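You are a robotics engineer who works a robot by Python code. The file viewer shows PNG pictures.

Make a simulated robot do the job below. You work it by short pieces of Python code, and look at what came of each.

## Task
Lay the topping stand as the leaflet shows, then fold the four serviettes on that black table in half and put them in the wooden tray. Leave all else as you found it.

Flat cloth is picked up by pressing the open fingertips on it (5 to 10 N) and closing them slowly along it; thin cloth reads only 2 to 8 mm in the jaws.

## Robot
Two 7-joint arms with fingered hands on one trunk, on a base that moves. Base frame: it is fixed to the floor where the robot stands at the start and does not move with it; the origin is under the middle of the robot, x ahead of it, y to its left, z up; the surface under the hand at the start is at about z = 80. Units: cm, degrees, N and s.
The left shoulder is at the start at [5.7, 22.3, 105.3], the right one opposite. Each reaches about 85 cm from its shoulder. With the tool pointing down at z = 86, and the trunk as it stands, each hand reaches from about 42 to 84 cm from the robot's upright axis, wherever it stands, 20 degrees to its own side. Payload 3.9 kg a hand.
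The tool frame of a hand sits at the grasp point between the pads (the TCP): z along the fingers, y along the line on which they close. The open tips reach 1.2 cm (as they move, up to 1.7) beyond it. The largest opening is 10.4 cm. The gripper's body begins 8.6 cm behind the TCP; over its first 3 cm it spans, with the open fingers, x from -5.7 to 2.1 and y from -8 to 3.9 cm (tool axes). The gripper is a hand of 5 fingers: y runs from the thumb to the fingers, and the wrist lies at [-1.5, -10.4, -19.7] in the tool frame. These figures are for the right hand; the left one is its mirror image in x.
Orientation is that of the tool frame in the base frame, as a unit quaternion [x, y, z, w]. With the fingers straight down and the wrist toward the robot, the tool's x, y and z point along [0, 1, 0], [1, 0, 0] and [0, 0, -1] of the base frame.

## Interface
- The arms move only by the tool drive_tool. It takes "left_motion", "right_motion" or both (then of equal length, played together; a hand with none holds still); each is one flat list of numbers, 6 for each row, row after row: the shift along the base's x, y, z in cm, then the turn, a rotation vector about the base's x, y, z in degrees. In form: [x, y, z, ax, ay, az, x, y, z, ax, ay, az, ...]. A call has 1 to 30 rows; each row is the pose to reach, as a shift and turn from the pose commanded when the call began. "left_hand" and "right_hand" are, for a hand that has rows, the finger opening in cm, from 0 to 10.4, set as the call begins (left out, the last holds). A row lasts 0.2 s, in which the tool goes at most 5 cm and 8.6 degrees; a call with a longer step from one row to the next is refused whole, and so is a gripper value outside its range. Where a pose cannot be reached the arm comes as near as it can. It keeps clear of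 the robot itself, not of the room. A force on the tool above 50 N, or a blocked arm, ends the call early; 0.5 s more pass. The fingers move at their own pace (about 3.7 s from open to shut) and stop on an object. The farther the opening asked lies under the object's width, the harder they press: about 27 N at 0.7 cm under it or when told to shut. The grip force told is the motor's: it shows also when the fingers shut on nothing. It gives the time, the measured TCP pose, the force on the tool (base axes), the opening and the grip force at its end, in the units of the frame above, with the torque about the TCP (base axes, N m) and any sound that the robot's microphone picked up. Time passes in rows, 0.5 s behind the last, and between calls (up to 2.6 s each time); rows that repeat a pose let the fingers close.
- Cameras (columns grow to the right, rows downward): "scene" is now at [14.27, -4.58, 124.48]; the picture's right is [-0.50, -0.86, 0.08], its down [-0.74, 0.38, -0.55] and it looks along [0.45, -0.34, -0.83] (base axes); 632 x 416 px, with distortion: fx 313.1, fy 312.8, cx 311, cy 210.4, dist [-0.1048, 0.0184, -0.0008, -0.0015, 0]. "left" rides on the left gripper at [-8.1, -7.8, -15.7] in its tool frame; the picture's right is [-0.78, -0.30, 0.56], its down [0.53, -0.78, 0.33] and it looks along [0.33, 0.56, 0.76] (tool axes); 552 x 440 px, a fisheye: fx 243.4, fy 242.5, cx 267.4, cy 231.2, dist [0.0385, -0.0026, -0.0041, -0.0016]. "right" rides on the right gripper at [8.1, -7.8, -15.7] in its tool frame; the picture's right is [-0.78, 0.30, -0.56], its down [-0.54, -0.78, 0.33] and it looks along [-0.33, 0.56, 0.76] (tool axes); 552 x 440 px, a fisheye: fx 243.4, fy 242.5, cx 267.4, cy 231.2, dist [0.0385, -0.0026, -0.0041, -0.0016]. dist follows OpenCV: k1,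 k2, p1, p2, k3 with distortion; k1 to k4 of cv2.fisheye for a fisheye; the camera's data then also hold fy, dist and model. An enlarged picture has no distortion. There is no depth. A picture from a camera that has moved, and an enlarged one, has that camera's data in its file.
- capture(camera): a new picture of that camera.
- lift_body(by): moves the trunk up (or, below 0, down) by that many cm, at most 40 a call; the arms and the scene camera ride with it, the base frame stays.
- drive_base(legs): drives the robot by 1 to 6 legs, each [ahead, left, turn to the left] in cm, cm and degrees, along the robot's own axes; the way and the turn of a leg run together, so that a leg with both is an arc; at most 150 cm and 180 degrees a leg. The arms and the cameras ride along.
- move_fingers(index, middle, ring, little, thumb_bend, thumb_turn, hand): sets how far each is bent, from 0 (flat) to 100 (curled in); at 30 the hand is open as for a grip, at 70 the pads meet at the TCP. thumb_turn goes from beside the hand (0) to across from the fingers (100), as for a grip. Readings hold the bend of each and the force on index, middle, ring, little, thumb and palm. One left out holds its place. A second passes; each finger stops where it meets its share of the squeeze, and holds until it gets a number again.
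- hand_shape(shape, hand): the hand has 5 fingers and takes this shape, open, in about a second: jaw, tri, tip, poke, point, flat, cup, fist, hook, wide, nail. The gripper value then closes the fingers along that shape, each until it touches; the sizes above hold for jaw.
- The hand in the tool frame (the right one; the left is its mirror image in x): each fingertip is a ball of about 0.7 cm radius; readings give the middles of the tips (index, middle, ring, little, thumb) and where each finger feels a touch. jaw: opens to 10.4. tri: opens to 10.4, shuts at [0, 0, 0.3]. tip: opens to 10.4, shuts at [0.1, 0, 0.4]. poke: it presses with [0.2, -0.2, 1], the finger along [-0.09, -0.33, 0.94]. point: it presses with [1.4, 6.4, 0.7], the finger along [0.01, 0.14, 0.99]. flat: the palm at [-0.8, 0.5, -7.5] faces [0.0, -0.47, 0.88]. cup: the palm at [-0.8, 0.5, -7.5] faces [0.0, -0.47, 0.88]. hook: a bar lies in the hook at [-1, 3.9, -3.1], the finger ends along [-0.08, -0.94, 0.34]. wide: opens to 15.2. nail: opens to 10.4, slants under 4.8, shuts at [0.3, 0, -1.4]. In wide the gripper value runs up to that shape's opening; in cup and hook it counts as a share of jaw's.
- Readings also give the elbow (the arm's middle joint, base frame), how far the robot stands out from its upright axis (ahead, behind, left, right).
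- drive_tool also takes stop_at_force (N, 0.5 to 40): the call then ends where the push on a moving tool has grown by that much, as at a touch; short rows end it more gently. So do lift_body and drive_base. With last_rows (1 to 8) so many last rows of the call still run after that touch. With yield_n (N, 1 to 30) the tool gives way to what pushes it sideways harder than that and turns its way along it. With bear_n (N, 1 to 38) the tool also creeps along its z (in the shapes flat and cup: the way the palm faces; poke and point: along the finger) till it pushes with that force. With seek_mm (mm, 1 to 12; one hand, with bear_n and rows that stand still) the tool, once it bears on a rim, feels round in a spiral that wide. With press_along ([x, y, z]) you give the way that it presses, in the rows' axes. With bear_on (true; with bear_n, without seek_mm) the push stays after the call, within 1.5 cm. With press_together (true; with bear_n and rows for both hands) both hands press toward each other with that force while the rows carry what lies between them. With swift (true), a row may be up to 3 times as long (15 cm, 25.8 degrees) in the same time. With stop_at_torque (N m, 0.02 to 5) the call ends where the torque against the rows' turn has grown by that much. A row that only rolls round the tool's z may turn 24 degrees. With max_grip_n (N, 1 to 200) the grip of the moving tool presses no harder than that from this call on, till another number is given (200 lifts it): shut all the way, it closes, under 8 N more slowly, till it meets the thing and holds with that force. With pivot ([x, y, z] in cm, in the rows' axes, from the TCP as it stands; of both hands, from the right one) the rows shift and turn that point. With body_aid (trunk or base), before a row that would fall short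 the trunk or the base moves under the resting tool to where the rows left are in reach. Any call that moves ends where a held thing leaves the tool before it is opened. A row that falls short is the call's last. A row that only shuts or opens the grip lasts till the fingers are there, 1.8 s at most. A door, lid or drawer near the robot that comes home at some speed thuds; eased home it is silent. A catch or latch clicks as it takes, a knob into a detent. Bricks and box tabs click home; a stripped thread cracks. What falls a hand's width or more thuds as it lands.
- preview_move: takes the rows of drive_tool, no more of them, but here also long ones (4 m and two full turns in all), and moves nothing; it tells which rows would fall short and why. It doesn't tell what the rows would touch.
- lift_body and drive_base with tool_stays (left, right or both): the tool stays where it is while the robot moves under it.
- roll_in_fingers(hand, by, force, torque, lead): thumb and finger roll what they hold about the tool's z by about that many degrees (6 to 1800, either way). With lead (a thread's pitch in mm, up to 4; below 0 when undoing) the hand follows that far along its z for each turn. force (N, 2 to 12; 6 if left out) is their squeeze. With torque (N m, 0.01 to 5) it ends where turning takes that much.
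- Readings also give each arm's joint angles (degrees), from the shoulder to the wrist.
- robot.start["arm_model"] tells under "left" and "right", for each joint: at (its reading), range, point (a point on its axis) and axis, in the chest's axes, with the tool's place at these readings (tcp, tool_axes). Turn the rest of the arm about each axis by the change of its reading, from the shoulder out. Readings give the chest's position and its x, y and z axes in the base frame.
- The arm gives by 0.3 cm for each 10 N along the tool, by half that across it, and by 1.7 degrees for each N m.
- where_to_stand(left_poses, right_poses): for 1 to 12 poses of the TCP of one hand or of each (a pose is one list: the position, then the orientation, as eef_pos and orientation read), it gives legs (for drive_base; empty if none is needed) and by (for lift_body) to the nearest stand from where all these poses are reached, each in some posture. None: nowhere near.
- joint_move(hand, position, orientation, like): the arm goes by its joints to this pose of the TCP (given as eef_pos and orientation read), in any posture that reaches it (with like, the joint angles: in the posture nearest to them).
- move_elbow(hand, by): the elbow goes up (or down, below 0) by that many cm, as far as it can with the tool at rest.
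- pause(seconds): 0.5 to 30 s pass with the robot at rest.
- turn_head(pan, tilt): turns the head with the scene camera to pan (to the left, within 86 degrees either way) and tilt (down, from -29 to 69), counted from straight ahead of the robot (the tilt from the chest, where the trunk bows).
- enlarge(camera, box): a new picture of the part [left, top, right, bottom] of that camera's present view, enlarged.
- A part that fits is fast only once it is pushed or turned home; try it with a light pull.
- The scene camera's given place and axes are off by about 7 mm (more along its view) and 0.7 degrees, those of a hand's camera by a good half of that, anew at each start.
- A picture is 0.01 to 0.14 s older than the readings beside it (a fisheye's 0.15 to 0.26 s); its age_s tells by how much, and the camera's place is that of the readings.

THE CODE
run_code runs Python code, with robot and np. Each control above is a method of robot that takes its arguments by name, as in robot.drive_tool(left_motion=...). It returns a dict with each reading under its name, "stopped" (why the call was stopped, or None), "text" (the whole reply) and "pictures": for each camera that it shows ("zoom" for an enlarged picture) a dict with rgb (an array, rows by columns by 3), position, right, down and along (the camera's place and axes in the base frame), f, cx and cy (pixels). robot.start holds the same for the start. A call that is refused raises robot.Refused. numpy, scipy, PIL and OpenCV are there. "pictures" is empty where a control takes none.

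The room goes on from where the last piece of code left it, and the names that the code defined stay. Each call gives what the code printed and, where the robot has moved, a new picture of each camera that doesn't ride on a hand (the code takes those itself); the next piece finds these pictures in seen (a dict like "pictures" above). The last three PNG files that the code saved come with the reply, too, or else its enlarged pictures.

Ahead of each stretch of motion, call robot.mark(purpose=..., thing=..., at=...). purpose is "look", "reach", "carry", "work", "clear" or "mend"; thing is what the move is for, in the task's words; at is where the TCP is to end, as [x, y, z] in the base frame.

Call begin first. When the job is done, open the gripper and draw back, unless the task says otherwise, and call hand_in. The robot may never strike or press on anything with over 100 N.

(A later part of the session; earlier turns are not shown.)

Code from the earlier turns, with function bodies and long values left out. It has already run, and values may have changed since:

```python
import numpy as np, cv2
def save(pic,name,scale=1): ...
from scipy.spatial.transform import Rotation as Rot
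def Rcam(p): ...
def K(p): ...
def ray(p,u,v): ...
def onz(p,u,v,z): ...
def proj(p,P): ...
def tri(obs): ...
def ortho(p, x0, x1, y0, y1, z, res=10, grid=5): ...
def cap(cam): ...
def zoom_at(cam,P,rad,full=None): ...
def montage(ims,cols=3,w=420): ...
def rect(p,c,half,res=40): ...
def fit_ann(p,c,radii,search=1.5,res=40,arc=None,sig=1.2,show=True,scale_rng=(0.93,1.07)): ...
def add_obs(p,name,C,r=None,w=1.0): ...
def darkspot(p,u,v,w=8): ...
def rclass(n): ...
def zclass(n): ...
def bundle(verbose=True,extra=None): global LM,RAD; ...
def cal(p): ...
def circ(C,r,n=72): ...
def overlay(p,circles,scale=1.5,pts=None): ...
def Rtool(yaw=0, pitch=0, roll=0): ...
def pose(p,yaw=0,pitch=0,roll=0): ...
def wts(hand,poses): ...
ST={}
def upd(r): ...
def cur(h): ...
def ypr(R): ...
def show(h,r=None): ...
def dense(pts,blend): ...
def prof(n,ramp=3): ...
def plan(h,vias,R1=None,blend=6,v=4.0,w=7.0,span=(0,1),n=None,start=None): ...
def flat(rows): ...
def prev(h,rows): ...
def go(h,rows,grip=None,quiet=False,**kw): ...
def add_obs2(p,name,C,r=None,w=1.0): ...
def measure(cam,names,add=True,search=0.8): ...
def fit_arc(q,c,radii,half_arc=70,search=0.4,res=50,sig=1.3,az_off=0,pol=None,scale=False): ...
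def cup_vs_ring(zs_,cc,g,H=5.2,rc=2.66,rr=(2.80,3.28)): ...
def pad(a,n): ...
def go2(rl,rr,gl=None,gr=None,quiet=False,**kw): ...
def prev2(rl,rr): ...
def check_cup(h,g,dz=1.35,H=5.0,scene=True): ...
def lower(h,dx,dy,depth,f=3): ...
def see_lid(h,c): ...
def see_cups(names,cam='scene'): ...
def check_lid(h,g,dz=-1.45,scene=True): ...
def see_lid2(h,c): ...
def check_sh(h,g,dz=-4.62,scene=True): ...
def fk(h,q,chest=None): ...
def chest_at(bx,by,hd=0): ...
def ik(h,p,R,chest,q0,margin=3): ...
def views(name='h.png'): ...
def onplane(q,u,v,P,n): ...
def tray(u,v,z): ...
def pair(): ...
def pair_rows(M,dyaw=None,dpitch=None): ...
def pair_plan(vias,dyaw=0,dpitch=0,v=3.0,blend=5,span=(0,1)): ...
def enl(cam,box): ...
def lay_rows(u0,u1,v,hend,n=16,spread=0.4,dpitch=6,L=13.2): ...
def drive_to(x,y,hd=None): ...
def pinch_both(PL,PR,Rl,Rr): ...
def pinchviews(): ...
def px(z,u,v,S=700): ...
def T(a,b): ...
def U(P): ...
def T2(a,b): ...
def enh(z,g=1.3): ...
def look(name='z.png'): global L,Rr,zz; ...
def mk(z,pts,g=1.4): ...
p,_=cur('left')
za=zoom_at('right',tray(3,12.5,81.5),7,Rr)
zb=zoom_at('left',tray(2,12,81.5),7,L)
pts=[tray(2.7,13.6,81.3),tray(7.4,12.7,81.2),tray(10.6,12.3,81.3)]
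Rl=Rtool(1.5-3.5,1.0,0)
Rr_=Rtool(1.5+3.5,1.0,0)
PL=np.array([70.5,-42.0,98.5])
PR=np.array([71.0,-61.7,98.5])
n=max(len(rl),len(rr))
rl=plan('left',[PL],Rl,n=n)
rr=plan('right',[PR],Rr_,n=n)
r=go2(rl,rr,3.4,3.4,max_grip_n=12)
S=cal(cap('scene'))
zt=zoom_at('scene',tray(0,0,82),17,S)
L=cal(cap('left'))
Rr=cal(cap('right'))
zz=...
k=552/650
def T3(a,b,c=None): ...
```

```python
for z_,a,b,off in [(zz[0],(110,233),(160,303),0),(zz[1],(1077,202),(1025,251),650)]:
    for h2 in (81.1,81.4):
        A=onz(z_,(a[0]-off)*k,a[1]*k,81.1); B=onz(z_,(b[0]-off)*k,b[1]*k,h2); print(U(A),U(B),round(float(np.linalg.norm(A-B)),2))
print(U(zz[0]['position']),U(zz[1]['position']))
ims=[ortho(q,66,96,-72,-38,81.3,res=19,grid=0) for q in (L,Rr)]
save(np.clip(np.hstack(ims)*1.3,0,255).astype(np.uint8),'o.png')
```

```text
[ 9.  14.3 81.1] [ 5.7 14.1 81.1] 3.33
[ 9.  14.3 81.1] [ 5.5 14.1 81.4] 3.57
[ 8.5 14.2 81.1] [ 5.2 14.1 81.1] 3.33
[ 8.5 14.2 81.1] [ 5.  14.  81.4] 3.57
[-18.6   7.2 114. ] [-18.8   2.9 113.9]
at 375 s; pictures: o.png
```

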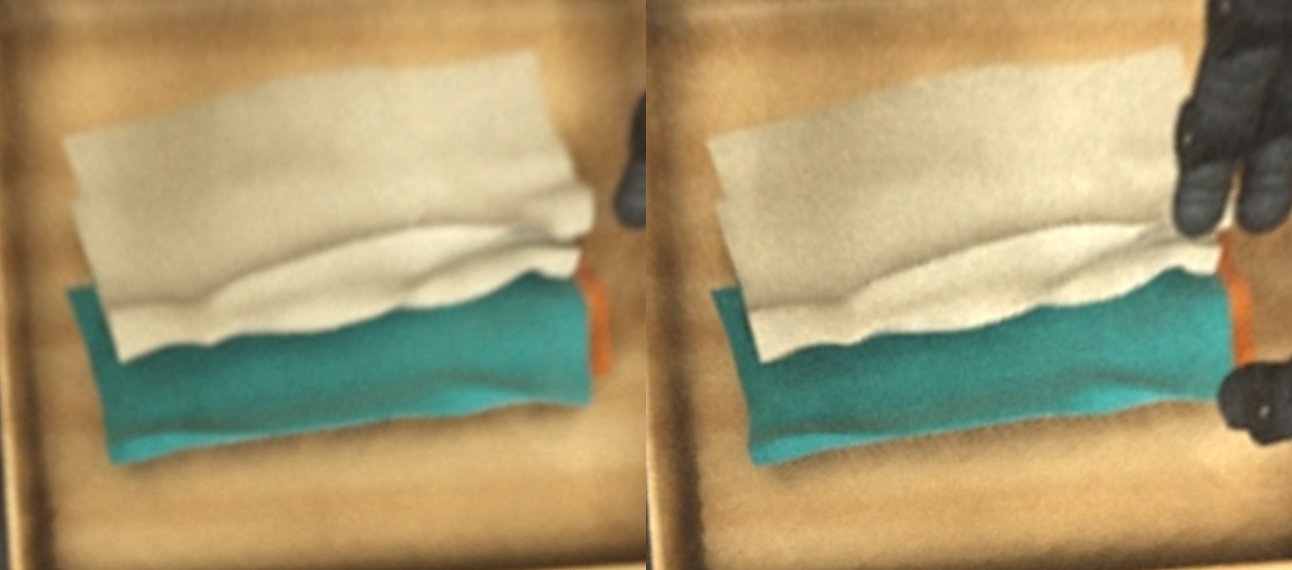

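```python
for z_,a,off in [(zz[0],(217,432),0),(zz[1],(923,316),650)]: print('teal low',U(onz(z_,(a[0]-off)*k,a[1]*k,81.1)))
robot.mark(purpose='mend',thing='teal serviette',at=[78,-43,82])
r=drive_to(13.9,-46)
r=upd(robot.hand_shape(shape='tip',hand='right')); print(ST['right_fingertips'],ST['right_width'])
Rg=Rtool(23,-2,0); P=tray(-2.4,12.8,85.5)
rows=plan('right',[[P[0]-2,P[1],92],P],Rg,v=2.2,blend=4); print(len(rows))
r=prev('right',rows); print(r['text'][:400])
```

```text
teal low [ 1.  14.7 81.1]
teal low [ 0.6 14.6 81.1]
t 376.7 stopped: None base [13.94, -46.62, 0.5] chest [15.89, -46.01, 106.42]
  left [ 68.38 -23.4   98.42] ypr [-2.19  1.05  0.1 ] F [0.1, 0.1, -0.2] w 3.04 grip 0.1 ff [0.0, 0.1, 0.0, 0.0, 0.1, 0.0] q [106.5, 53.6, -76.7, 109.0, 70.1, -83.6, 52.1]
  right [ 68.86 -43.09  98.51] ypr [ 4.94  1.37 -0.3 ] F [0.1, 0.3, -0.5] w 3.29 grip 0.1 ff [0.0, 0.0, 0.1, 0.0, 0.1, 0.1] q [108.2, 14.3, -79.3, 93.4, 62.7, -91.5, 71.7]
[[0.2, 5.58, 0.32], [-0.84, -0.43, -4.48], [-2.51, -0.73, -5.49], [-3.56, -0.98, -6.1], [-0.07, -5.84, 0.24]] 9.58
11
preview right 11 every row is in reach
right fingertips at the last pose, as now bent (base frame): [[83.0, -40.8, 85.0], [78.0, -44.1, 90.1], [78.3, -45.7, 91.0], [78.6, -46.7, 91.7], [72.4, -45.5, 85.5]]
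every row is in reach
right fingertips at the last pose, as now bent (base frame): [[83.0, -40.8, 85.0], [78.0, -44.1, 90.1], [78.3, -45.7, 91.0], [78.6, -46.7, 91.7], [72.4, -45.5, 85.5]]
at 378 s; pictures: scene
```

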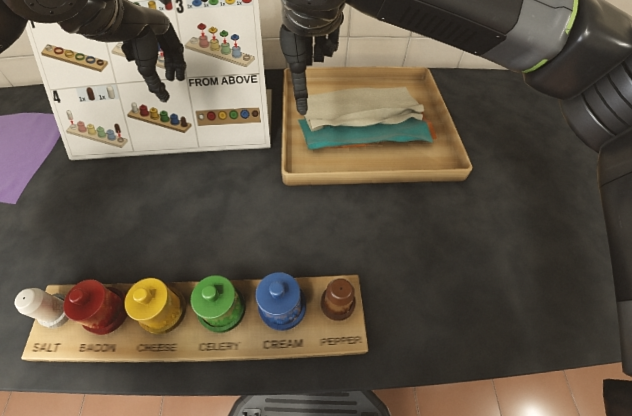

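```python
P=tray(-2.4,12.8,85.0)
rows=plan('right',[[P[0]-2,P[1],92],P],Rg,v=2.2,blend=4)
r=go('right',rows,grip=4.0)
def tips(h):
    p,R=cur(h); return np.array([p+R@np.array(t) for t in ST[h+'_fingertips']])
print(ST['right_fingertips']); print([U(t) for t in tips('right')[[0,4]]])
Rr=cal(cap('right')); S=cal(cap('scene'))
za=zoom_at('right',tray(-2,13,82),7,Rr); zb=zoom_at('scene',tray(-1,13,82.5),8,S)
tp=tips('right')[[0,4]]; pts=list(tp)+[np.r_[t[:2],81.0] for t in tp]
save(montage([mk(za,pts,1.6),mk(zb,pts,1.6)],2,700),'z.png')
```

```text
t 380.5 stopped: None base [13.94, -46.62, 0.5] chest [15.93, -46.11, 106.44]
  right [ 77.88 -43.12  85.01] ypr [22.84 -2.   -0.09] F [0.4, 0.2, -0.2] w 4.05 grip 0.0 ff [0.0, 0.1, 0.0, 0.1, 0.0, 0.0] q [94.4, 12.3, -83.5, 71.8, 61.9, -66.0, 40.6]
  >> ["right joints allow a turn about the tool's z of: [80.0, -70.0]"]
[[0.09, 2.69, 0.37], [-0.93, -0.4, -4.78], [-2.51, -0.73, -5.49], [-3.57, -0.84, -6.16], [-0.02, -2.88, 0.31]]
[array([ 0.1, 13.7, 84.5]), array([-5.1, 11.8, 84.8])]
at 380 s; pictures: scene, z.png
```

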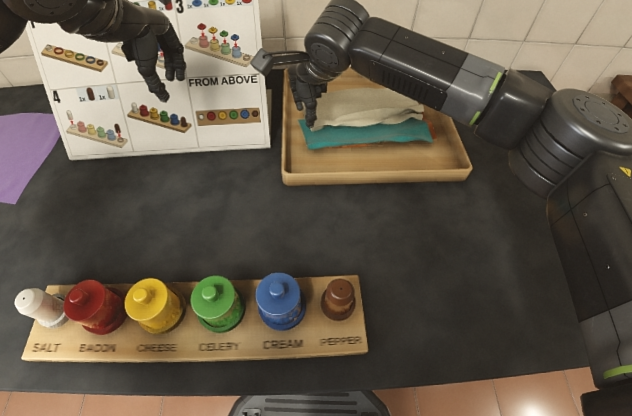

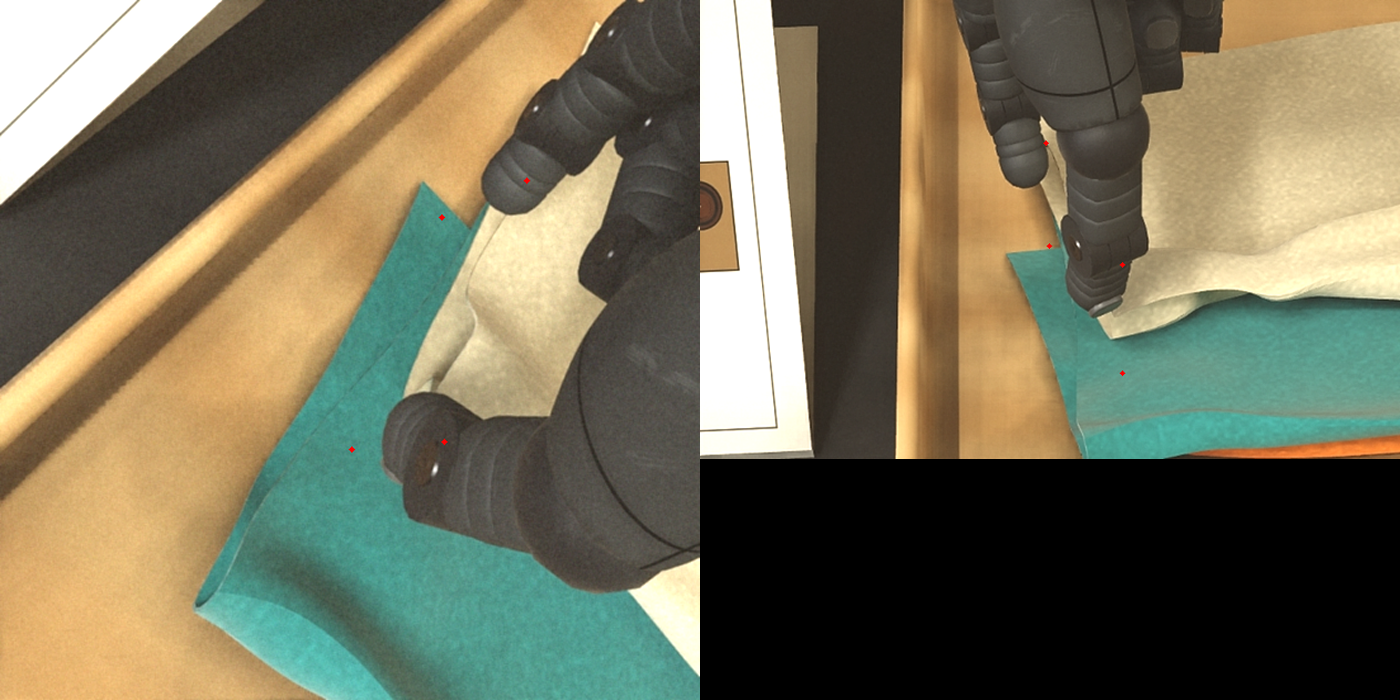

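```python
ti=np.array(ST['right_fingertips'][0]); I0=tips('right')[0]
Rg=Rtool(35,-2.3,0)
It=np.array([I0[0]-0.1,I0[1]-0.1,82.0])
P=It-Rg@ti
rows=plan('right',[P],Rg,n=5); r=prev('right',rows); assert 'every row is in reach' in r['text']
r=go('right',np.vstack([rows,rows[-1:],rows[-1:]])); F0=np.array(r['right_mean force']); T0=np.array(ST['right_wrist_torque']); print(F0,T0)
r=go('right',np.array([[0,0,-0.15,0,0,0]]+[[0,0,-0.3,0,0,0]]*4),bear_n=4)
print(np.array(ST['right_contact_force'])-F0,np.array(ST['right_wrist_torque'])-T0, ST['right_finger forces']); print([U(t) for t in tips('right')[[0,4]]],tips('right')[[0,4],2])
def look2():
    global Rr,S,za,zb
    Rr=cal(cap('right')); S=cal(cap('scene'))
    za=zoom_at('right',tray(-2,13,82),7,Rr); zb=zoom_at('scene',tray(-1,13,82.5),8,S)
    save(montage([mk(za,[],1.6),mk(zb,[],1.6)],2,700),'z.png')
look2()
```

```text
preview right 5 every row is in reach
right fingertips at the last pose, as now bent (base frame): [[80.2, -42.1, 82.0], [78.4, -44.6, 87.2], [79.1, -46.1, 88.0], [79.7, -47.0, 88.7], [75.7, -45.4, 82.3]]
t 381.9 stopped: None base [13.94, -46.62, 0.5] chest [15.93, -46.11, 106.44]
  right [ 78.04 -43.7   82.44] ypr [35.08 -2.2   0.02] F [0.2, -0.4, 0.0] w 4.05 grip 0.1 ff [0.0, 0.1, 0.0, 0.0, 0.0, 0.0] q [91.0, 13.8, -82.2, 69.2, 67.6, -60.0, 23.1]
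  >> ["right joints allow a turn about the tool's z of: [90.0, -50.0]"]
[ 0.19 -0.5  -0.2 ] [0.07 0.03 0.03]
t 383.1 stopped: None base [13.94, -46.62, 0.5] chest [15.84, -46.11, 106.45]
  right [ 78.07 -43.65  81.9 ] ypr [35.23 -2.05 -0.03] F [-0.6, 0.0, 5.0] w 4.09 grip 0.0 ff [2.6, 0.0, 0.0, 0.1, 0.0, 0.0] q [90.3, 13.7, -82.3, 68.9, 67.1, -59.3, 23.0]
  >> ["right joints allow a turn about the tool's z of: [90.0, -50.0]"]
[-0.79  0.5   5.2 ] [0.01 0.04 0.03] [2.6, 0.0, 0.0, 0.1, 0.0, 0.0]
[array([-0. , 13.6, 81.4]), array([-4.8, 10.8, 81.7])] [81.41 81.7 ]
at 383 s; pictures: scene, z.png
```

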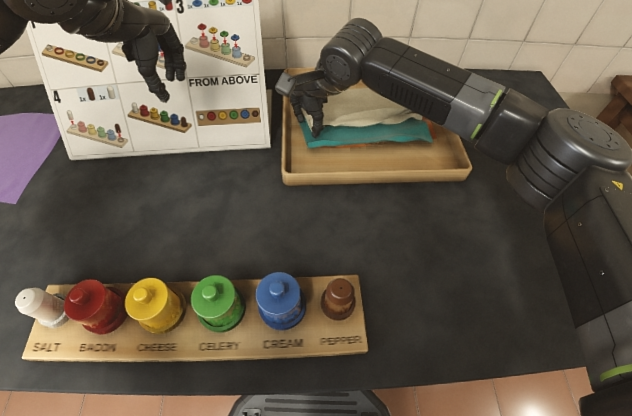

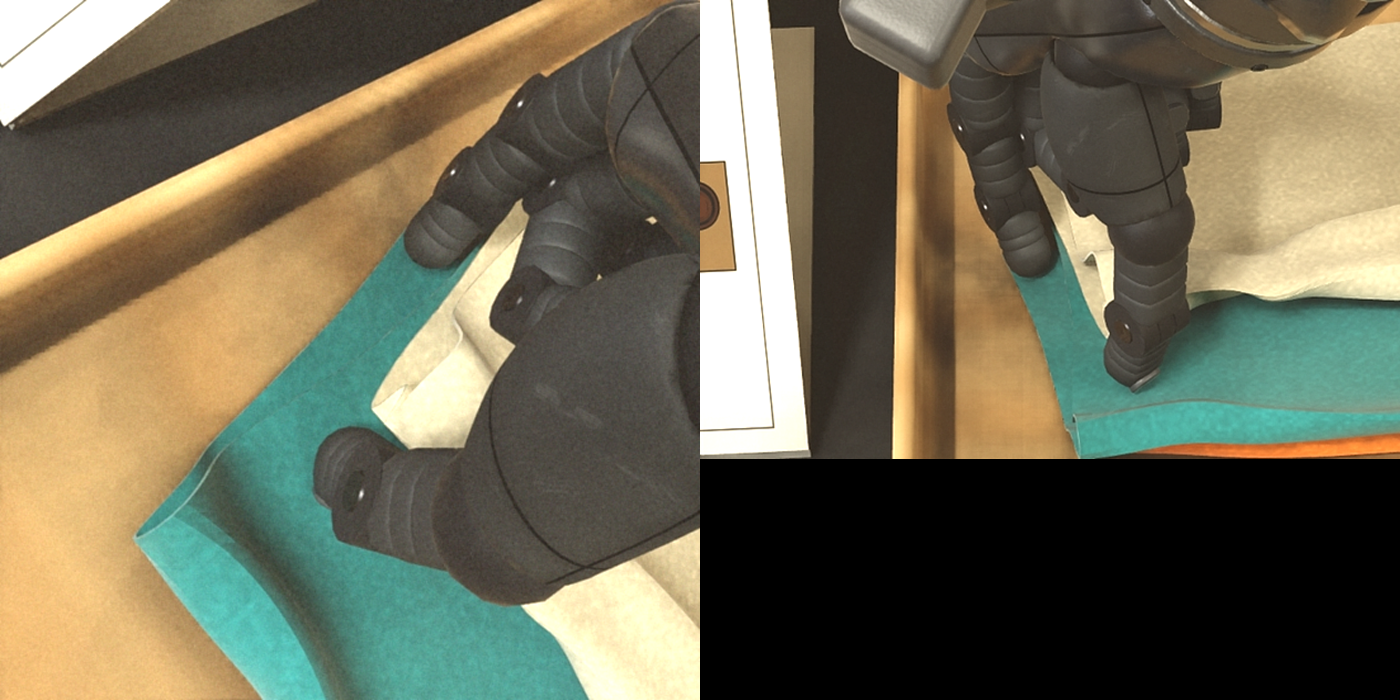

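```python
I=tips('right')[0]; p0,R0=cur('right')
rows=[]
for s in (0.2,0.4,0.6,0.8,1.0,1.0):
    Rk=Rtool(35.2-12*s,-2.05+0.5*s,0); Pk=I-Rk@np.array([0.1,2.69+1.35*s,0.37])
    d=Pk-p0; rows.append(np.r_[d,Rot.from_matrix(Rk@R0.T).as_rotvec(degrees=True)])
rows=np.array(rows); print(np.round(rows,2))
r=go('right',rows,grip=6.7,bear_n=4)
print(np.array(ST['right_contact_force'])-F0,np.array(ST['right_wrist_torque'])-T0, ST['right_finger forces']); print([U(t) for t in tips('right')[[0,4]]],tips('right')[[0,4],2])
look2()
```

```text
[[ -0.32  -0.21  -0.02   0.08  -0.07  -2.43]
 [ -0.62  -0.24  -0.02   0.13  -0.15  -4.83]
 [ -0.93  -0.25  -0.02   0.18  -0.24  -7.23]
 [ -1.25  -0.24  -0.01   0.23  -0.33  -9.63]
 [ -1.56  -0.21  -0.01   0.27  -0.42 -12.03]
 [ -1.56  -0.21  -0.01   0.27  -0.42 -12.03]]
t 384.9 stopped: None base [13.94, -46.62, 0.5] chest [15.85, -46.13, 106.44]
  right [ 76.48 -43.9   81.79] ypr [23.25 -1.17  0.32] F [-0.8, -0.8, 3.5] w 7.31 grip 0.1 ff [3.1, 0.1, 0.0, 0.1, 0.0, 0.1] q [90.2, 15.3, -83.7, 77.1, 57.2, -64.2, 43.5]
  >> ["right joints allow a turn about the tool's z of: [90.0, -80.0]"]
[-0.99 -0.3   3.7 ] [ 0.05 -0.14  0.01] [3.1, 0.1, 0.0, 0.1, 0.0, 0.1]
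[array([ 0.3, 13.5, 81.3]), array([-8.3, 10.5, 81.8])] [81.35 81.79]
at 385 s; pictures: scene, z.png
```

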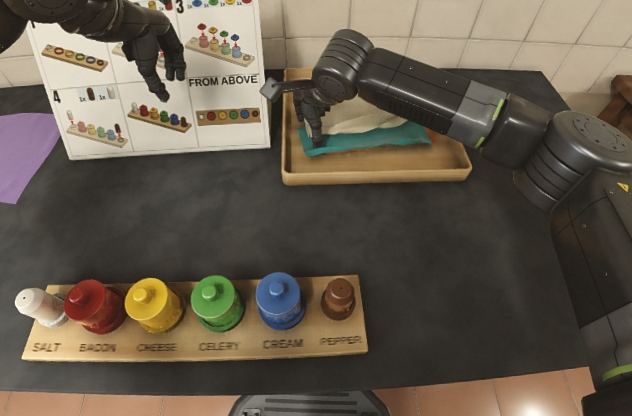

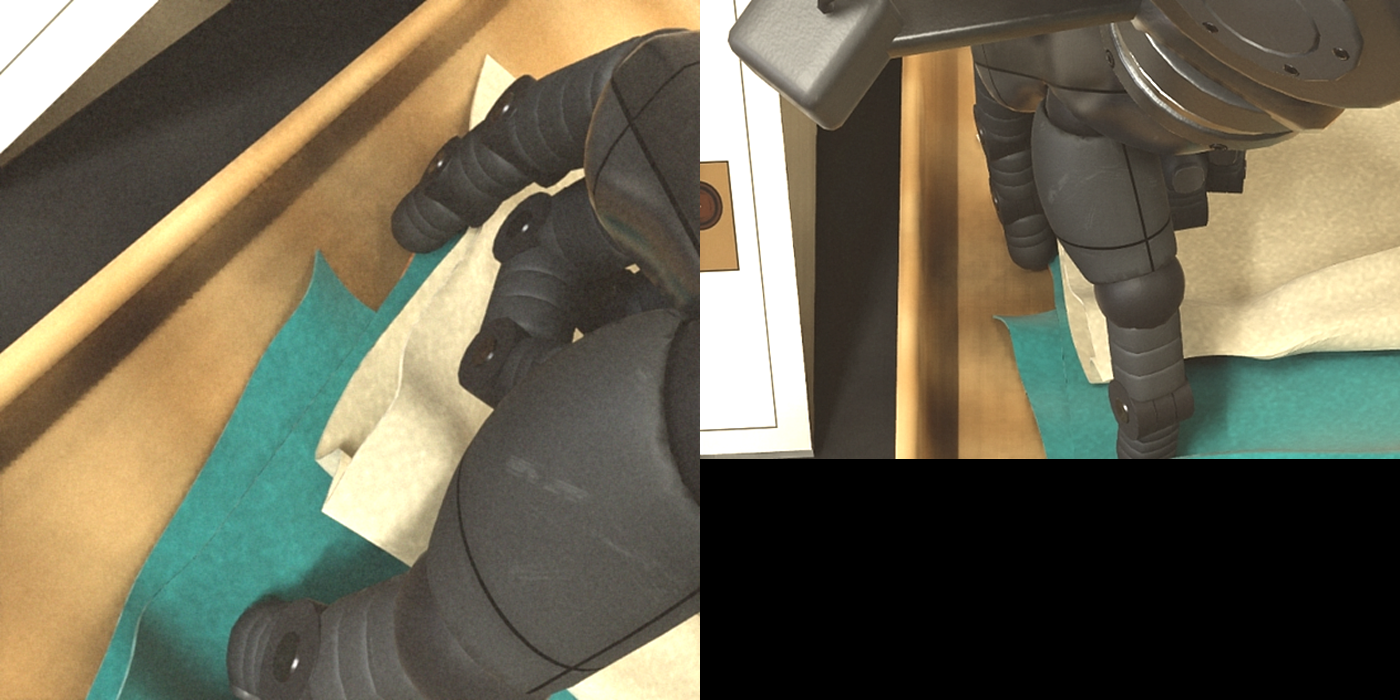

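```python
r=go('right',np.array([[0,0,z,0,0,0] for z in (0.5,1.5,3,4.5,5.3)]))
Rr=cal(cap('right')); S=cal(cap('scene'))
za=zoom_at('right',tray(-2,13,81.5),8,Rr); zb=zoom_at('scene',tray(0,0,82),18,S)
save(enh(za,1.4),'z.png',2); save(mk(zb,[],1.3),'s.png',2)
```

```text
t 387.2 stopped: None base [13.94, -46.62, 0.5] chest [15.92, -46.11, 106.44]
  right [ 76.46 -43.96  86.86] ypr [23.26 -1.91 -0.02] F [0.0, -0.3, 0.0] w 6.59 grip 0.0 ff [0.0, 0.0, 0.0, 0.0, 0.0, 0.0] q [94.4, 14.9, -80.6, 77.2, 61.2, -69.7, 41.4]
  >> ["right joints allow a turn about the tool's z of: [90.0, -80.0]"]
at 387 s; pictures: scene, z.png, s.png
```

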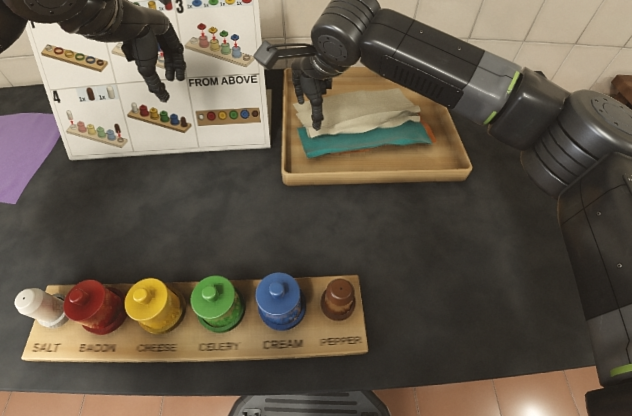

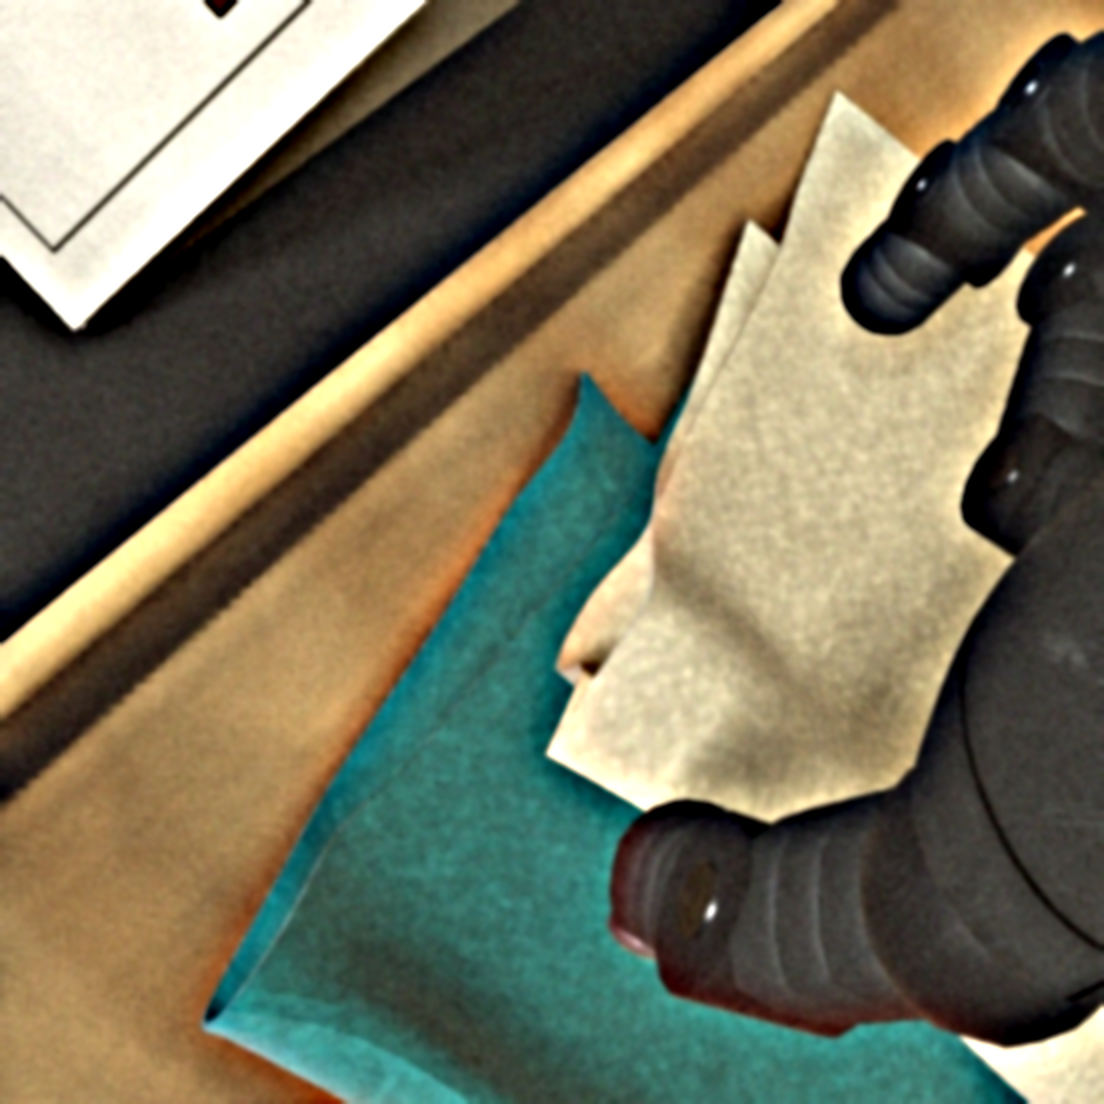

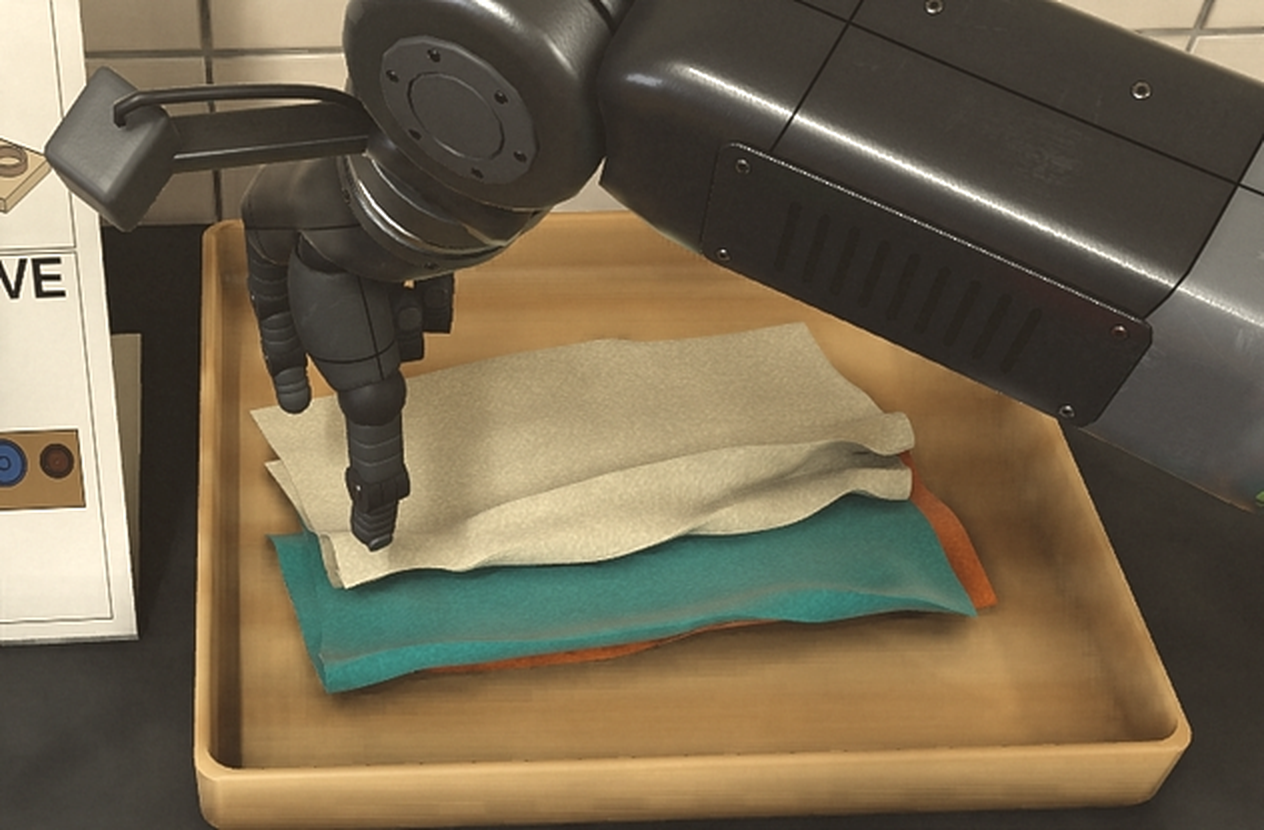

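```python
tp=tips('right')
print('pred',proj(za,tp[[0,4]])*2)
pts={'low corner':(585,373,81.1),'low edge 3cm':(490,535,81.0),'low edge 5':(400,680,81.0),'top edge a':(600,560,81.2),'top edge b':(510,640,81.2),'top edge c':(690,385,81.2),'cross':(655,440,81.2),'crease end':(205,1025,81.3),'cream low':(750,220,81.2),'cream top':(838,92,81.0),'cream lip':(548,752,82.5),'cream low ridge':(558,665,81.6)}
for n_,(a,b,h) in pts.items(): print(n_,U(onz(za,a/2,b/2,h)))
o,d=ray(za,890/2,285/2); t=(tp[0]-o)@d; print('index offset',np.round(o+t*d-tp[0],2))
for n_,(a,b,h) in {'low corner':(268,536,81.1),'crease L':(330,692,81.2),'crease R':(975,615,81.2),'cream FL':(250,411,81.0),'cream FR':(805,324,81.0)}.items(): print('scene',n_,U(onz(zb,a/2,b/2,h)))
```

```text
pred [[915.19 289.64]
 [711.9  877.23]]
low corner [-2.  15.  81.1]
low edge 3cm [-4.8 14.2 81. ]
low edge 5 [-7.1 13.7 81. ]
top edge a [-3.9 12.8 81.2]
top edge b [-5.7 13.  81.2]
top edge c [-0.8 13.7 81.2]
cross [-1.9 13.5 81.2]
crease end [-11.5  12.5  81.3]
cream low [ 2.2 14.9 81.2]
cream top [ 5.8 15.5 81. ]
cream lip [-6.8 11.9 82.5]
cream low ridge [-5.6 12.3 81.6]
index offset [-0.17  0.25 -0.18]
scene low corner [-2.7 15.3 81.1]
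scene crease L [-11.1  13.1  81.2]
scene crease R [ -8.1 -11.5  81.2]
scene cream FL [ 5.1 16.  81. ]
scene cream FR [10.  -8.5 81. ]
at 387 s; pictures: none, as the robot has not moved
```

```python
C,e=tri([(za,39,164),(zb,68,319),(zt,44,319)]); print('corner',np.round(C,1),e)
# right edge as the meeting of two view planes
def plane(z,a,b):
    o,d1=ray(z,*a); _,d2=ray(z,*b); n=np.cross(d1,d2); return n/np.linalg.norm(n)
n1=plane(zt,(44,319),(9,172)); n2=plane(zb,(68,319),(41,0))
dd=np.cross(n1,n2); dd/=dd[2]; print('edge dir per cm up',np.round(dd,3))
for z in (90,95,100): print(z,np.round(C+dd*(z-C[2]),1))
for yaw,pitch,roll in [(-2.5,5,0),(0,5,8),(0,5,-8)]:
    R=Rtool(yaw,pitch,roll); P=tray(3.0,12.6,82); print(yaw,pitch,roll,'cam',np.round(P+R@np.array([8.1,-7.8,-15.7]),1))
```

```text
corner [ 73.1 -36.   79.8] [0.14, 0.23, 0.15]
edge dir per cm up [0.52 0.04 1.  ]
90 [ 78.5 -35.6  90. ]
95 [ 81.1 -35.4  95. ]
100 [ 83.7 -35.2 100. ]
-2.5 5 0 cam [ 74.5 -34.4  97. ]
0 5 8 cam [ 74.1 -37.   97.9]
0 5 -8 cam [ 74.1 -32.8  95.7]
at 387 s; pictures: none, as the robot has not moved
```

```python
Th=tray(-3.35,13.55,82.0); Ix=tray(1.35,13.0,82.4)
yawC=np.degrees(np.arctan2(*(Ix-Th)[[1,0]])); print(yawC)
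Rc=Rtool(yawC,5.6,0)
P=Th-Rc@np.array([-0.02,-2.5,0.31])
rows=plan('right',[[P[0],P[1],85.3],P],Rc,v=1.3,blend=2,span=(0,0.7)); print(len(rows))
r=prev('right',rows); assert 'every row is in reach' in r['text']
r=go('right',np.vstack([rows,rows[-1:],rows[-1:]]),grip=3.3); F0=np.array(r['right_mean force']); T0=np.array(ST['right_wrist_torque']); print(F0,T0)
print([U(t) for t in tips('right')[[0,4]]],ST['right_fingertips'])
look2()
```

```text
-2.4744690471175064
9
preview right 9 every row is in reach
right fingertips at the last pose, as now bent (base frame): [[83.3, -42.7, 82.6], [78.4, -43.4, 87.3], [77.9, -45.0, 88.0], [77.7, -46.1, 88.7], [75.3, -42.3, 81.9]]
t 389.5 stopped: None base [13.94, -46.62, 0.5] chest [15.91, -46.09, 106.46]
  right [ 79.29 -42.49  82.56] ypr [-2.43  5.59  0.04] F [-0.3, -0.3, 0.3] w 3.02 grip 0.2 ff [0.0, 0.1, 0.0, 0.1, 0.0, 0.1] q [91.1, 6.8, -86.3, 72.0, 41.3, -75.2, 73.1]
  >> ["right joints allow a turn about the tool's z of: [60.0, -100.0]"]
[-0.08 -0.18  0.04] [ 0.05 -0.03  0.03]
[array([ 1.4, 13.1, 82.4]), array([-3.3, 13.5, 82. ])] [[0.03, 2.32, 0.4], [-0.88, -0.4, -4.83], [-2.5, -0.71, -5.51], [-3.73, -0.89, -6.21], [-0.06, -2.37, 0.3]]
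at 390 s; pictures: scene, z.png
```

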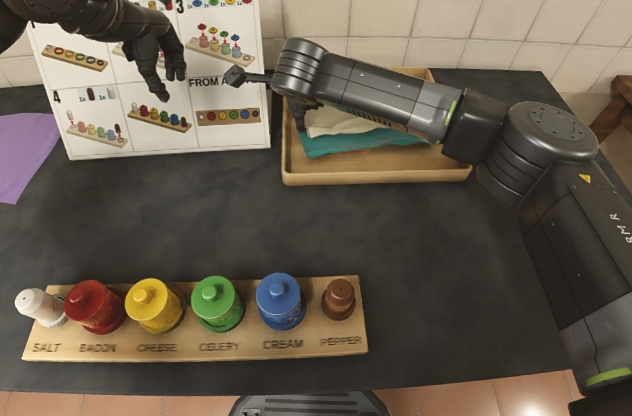

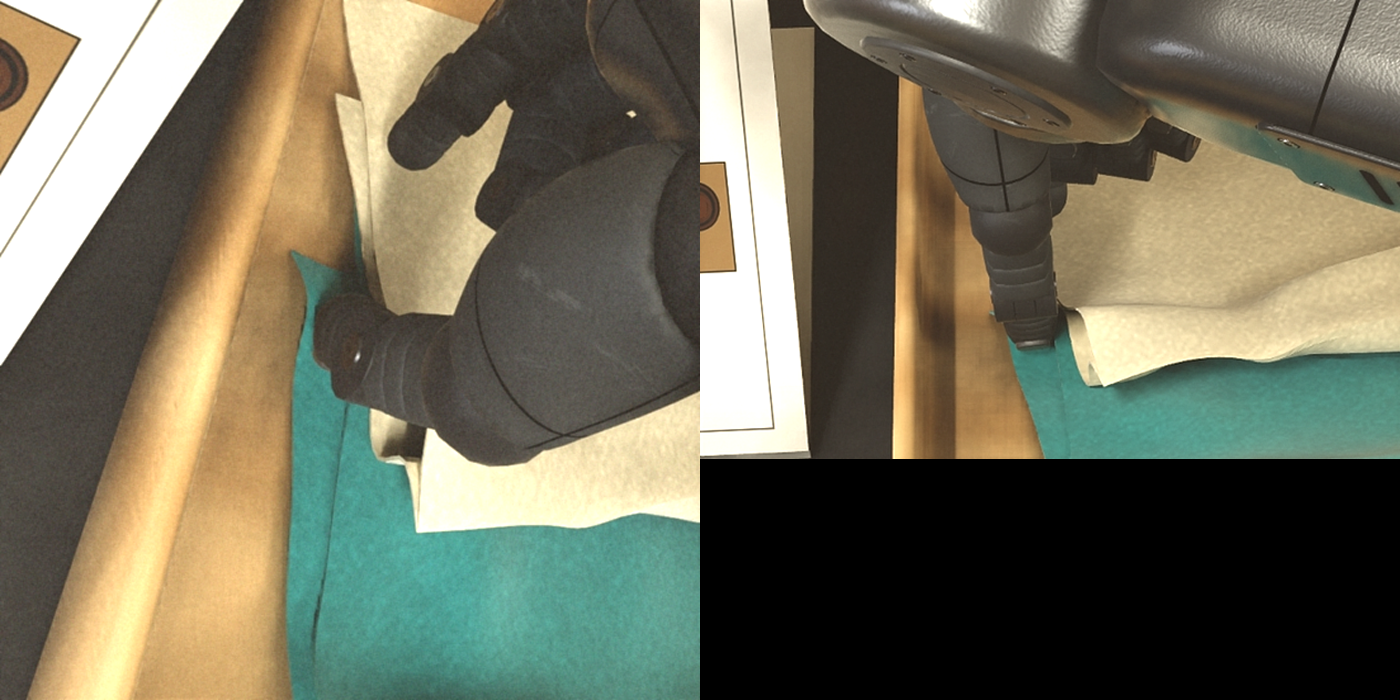

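```python
r=go('right',np.array([[0,0.08,-0.2,0,0,0]]+[[0,0.1,-0.35,0,0,0]]*4),bear_n=4)
def dist():
    F=np.array(ST['right_contact_force'])-F0; T=np.array(ST['right_wrist_torque'])-T0
    p,_=cur('right'); tp=tips('right')[[0,4]]; e=tp[0]-tp[1]; e[2]=0; D=np.linalg.norm(e); e/=D; ax=np.cross(e,[0,0,1])
    c=(tp.mean(0)-[0,0,0.7]-p)/100; t=(T-np.cross(c,F))@ax; dN=t/(D/200)
    print('F',np.round(F,1),'index',round((F[2]+dN)/2,1),'thumb',round((F[2]-dN)/2,1),[U(x) for x in tp],np.round(tp[:,2],2),'D',round(D,2))
dist(); look2()
```

```text
t 390.8 stopped: None base [13.94, -46.62, 0.5] chest [15.83, -46.09, 106.46]
  right [ 79.3  -42.35  82.09] ypr [-2.43  5.35  0.11] F [-1.1, -0.9, 4.6] w 3.15 grip 0.1 ff [0.0, 0.0, 0.0, 0.1, 0.7, 0.0] q [90.6, 6.4, -86.3, 71.2, 41.0, -74.7, 73.0]
  >> ["right joints allow a turn about the tool's z of: [60.0, -100.0]"]
F [-1.  -0.7  4.6] index -0.3 thumb 4.8 [array([ 1.4, 13.2, 81.9]), array([-3.3, 13.6, 81.6])] [81.91 81.57] D 4.7
at 391 s; pictures: scene, z.png
```

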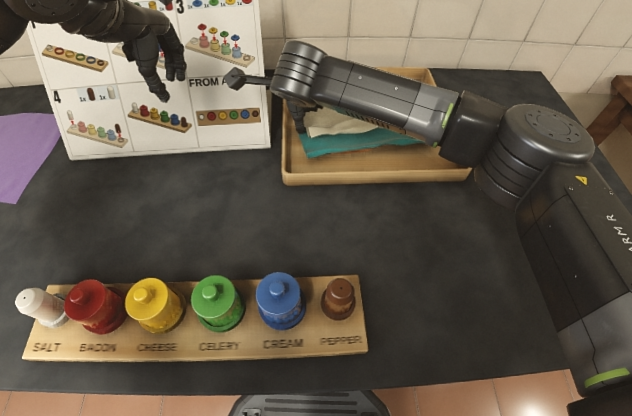

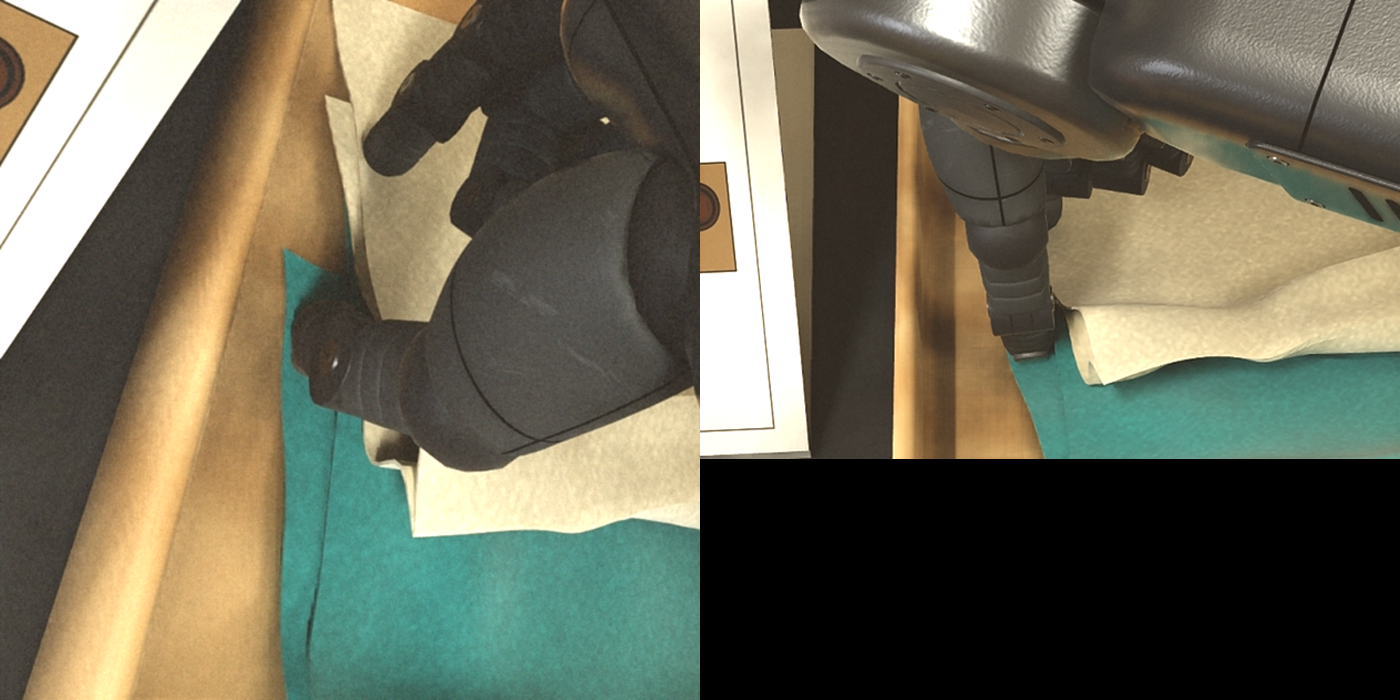

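```python
Tm=tips('right')[4]; p0,R0=cur('right'); tt=np.array(ST['right_fingertips'][4]); rows=[]
for s in (0.5,1,1,1):
    Rk=Rtool(-2.43,5.35-2.3*s,0.11); Pk=Tm-Rk@tt; rows.append(np.r_[Pk-p0,Rot.from_matrix(Rk@R0.T).as_rotvec(degrees=True)])
r=go('right',np.array(rows),bear_n=4); dist()
```

```text
t 391.8 stopped: None base [13.94, -46.62, 0.5] chest [15.88, -46.1, 106.46]
  right [ 79.38 -42.33  82.  ] ypr [-2.34  3.48  0.31] F [0.0, -1.1, 2.5] w 3.22 grip 0.1 ff [0.0, 0.1, 0.1, 0.1, 0.1, 0.0] q [90.6, 6.0, -85.4, 69.5, 43.0, -74.7, 71.2]
  >> ["right joints allow a turn about the tool's z of: [60.0, -90.0]"]
F [ 0.1 -0.9  2.5] index -0.7 thumb 3.1 [array([ 1.5, 13.2, 81.7]), array([-3.2, 13.7, 81.6])] [81.74 81.56] D 4.74
at 392 s; pictures: scene
```

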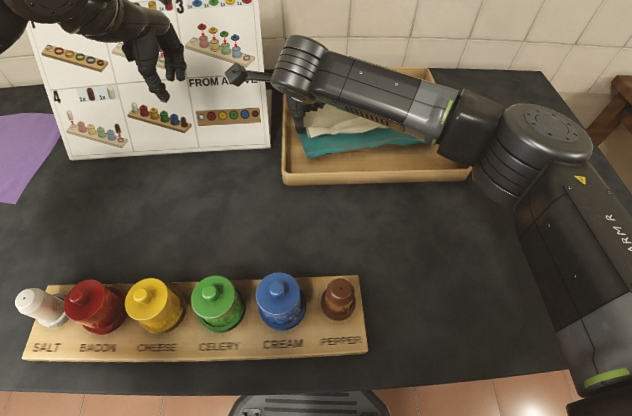

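```python
Tm=tips('right')[4]; p0,R0=cur('right'); tt=np.array(ST['right_fingertips'][4]); rows=[]
for s in (0.6,1,1,1):
    Rk=Rtool(-2.34,3.48-1.8*s,0.31); Pk=Tm-Rk@tt; rows.append(np.r_[Pk-p0,Rot.from_matrix(Rk@R0.T).as_rotvec(degrees=True)])
r=go('right',np.array(rows),bear_n=4.5); dist(); print(np.array(ST['right_wrist_torque'])-T0)
```

```text
t 392.8 stopped: None base [13.94, -46.62, 0.5] chest [15.86, -46.08, 106.46]
  right [ 79.42 -42.37  81.94] ypr [-2.43  1.94  0.2 ] F [-0.2, -0.4, 4.1] w 3.29 grip 0.1 ff [0.0, 0.1, 0.0, 0.0, 0.0, 0.0] q [90.6, 5.4, -84.8, 67.8, 44.7, -74.8, 69.4]
  >> ["right joints allow a turn about the tool's z of: [50.0, -90.0]"]
F [-0.1 -0.2  4.1] index 3.0 thumb 1.1 [array([ 1.5, 13.2, 81.6]), array([-3.3, 13.8, 81.6])] [81.62 81.59] D 4.83
[ 0.   -0.04  0.  ]
at 393 s; pictures: scene
```

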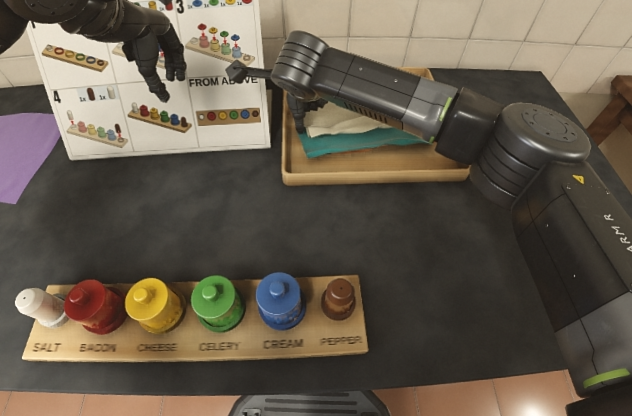

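```python
Ix=tips('right')[0]; p0,R0=cur('right'); rows=[]
for s in (0.25,0.5,0.75,1,1):
    Rk=Rtool(-2.43,1.94+0.4+1.2*s,0.2); Pk=Ix-Rk@np.array([0.03,2.4-1.2*s,0.4]); rows.append(np.r_[Pk-p0,Rot.from_matrix(Rk@R0.T).as_rotvec(degrees=True)])
r=go('right',np.array(rows),grip=1.4,bear_n=4.5); dist(); look2()
```

```text
t 394.4 stopped: None base [13.94, -46.62, 0.5] chest [15.9, -46.08, 106.46]
  right [ 80.44 -42.39  81.75] ypr [-2.51  3.08  0.23] F [0.1, -0.3, 1.1] w 1.1 grip 5.8 ff [0.1, 0.0, 0.1, 0.1, 0.1, 0.0] q [90.4, 4.8, -85.0, 65.7, 43.6, -73.2, 69.0]
  >> ["right joints allow a turn about the tool's z of: [50.0, -90.0]"]
F [ 0.2 -0.1  1.1] index -4.6 thumb 5.7 [array([ 0.6, 13.5, 81.7]), array([-0.5, 13.5, 81.6])] [81.67 81.65] D 1.12
at 395 s; pictures: scene, z.png
```

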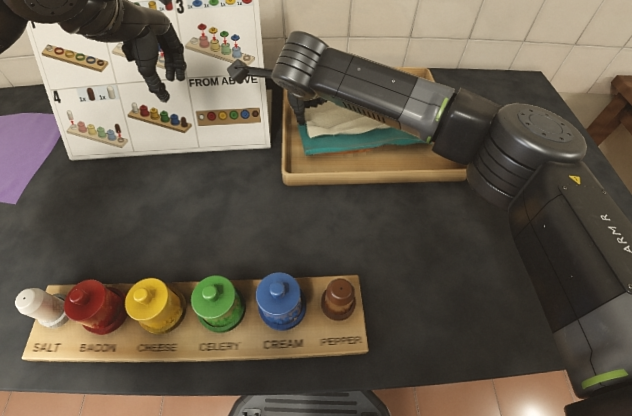

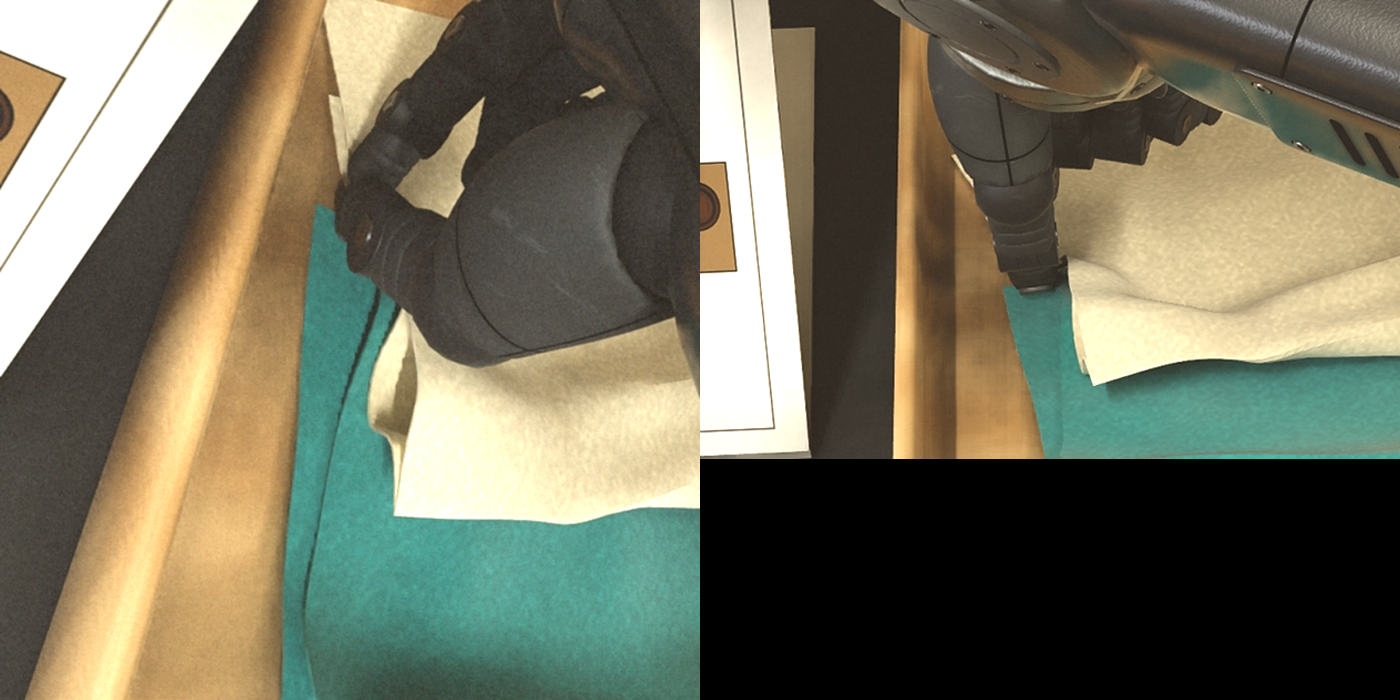

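```python
r=go('right',np.array([[0,0,0.3,0,0,0],[0,0,0.55,0,0,0]]),quiet=True)
r=go('right',np.array([[0,0,z,0,0,0] for z in (0.15,0.4,0.9,1.8,3.0,4.0,4.5)]),grip=2.0)
Rr=cal(cap('right')); S=cal(cap('scene'))
za=zoom_at('right',tray(-2,13,81.5),9,Rr); zb=zoom_at('scene',tray(0,4,82),15,S)
save(enh(za,1.4),'z.png',2); save(mk(zb,[],1.3),'s.png',2)
```

```text
t 397.8 stopped: None base [13.94, -46.62, 0.5] chest [15.92, -46.08, 106.46]
  right [ 80.44 -42.44  86.78] ypr [-2.51  3.    0.15] F [0.3, -0.3, -0.1] w 1.87 grip 0.1 ff [0.1, 0.0, 0.1, 0.1, 0.0, 0.0] q [94.3, 4.9, -81.7, 66.6, 46.3, -77.6, 66.3]
  >> ["right joints allow a turn about the tool's z of: [50.0, -90.0]"]
at 398 s; pictures: scene, z.png, s.png
```

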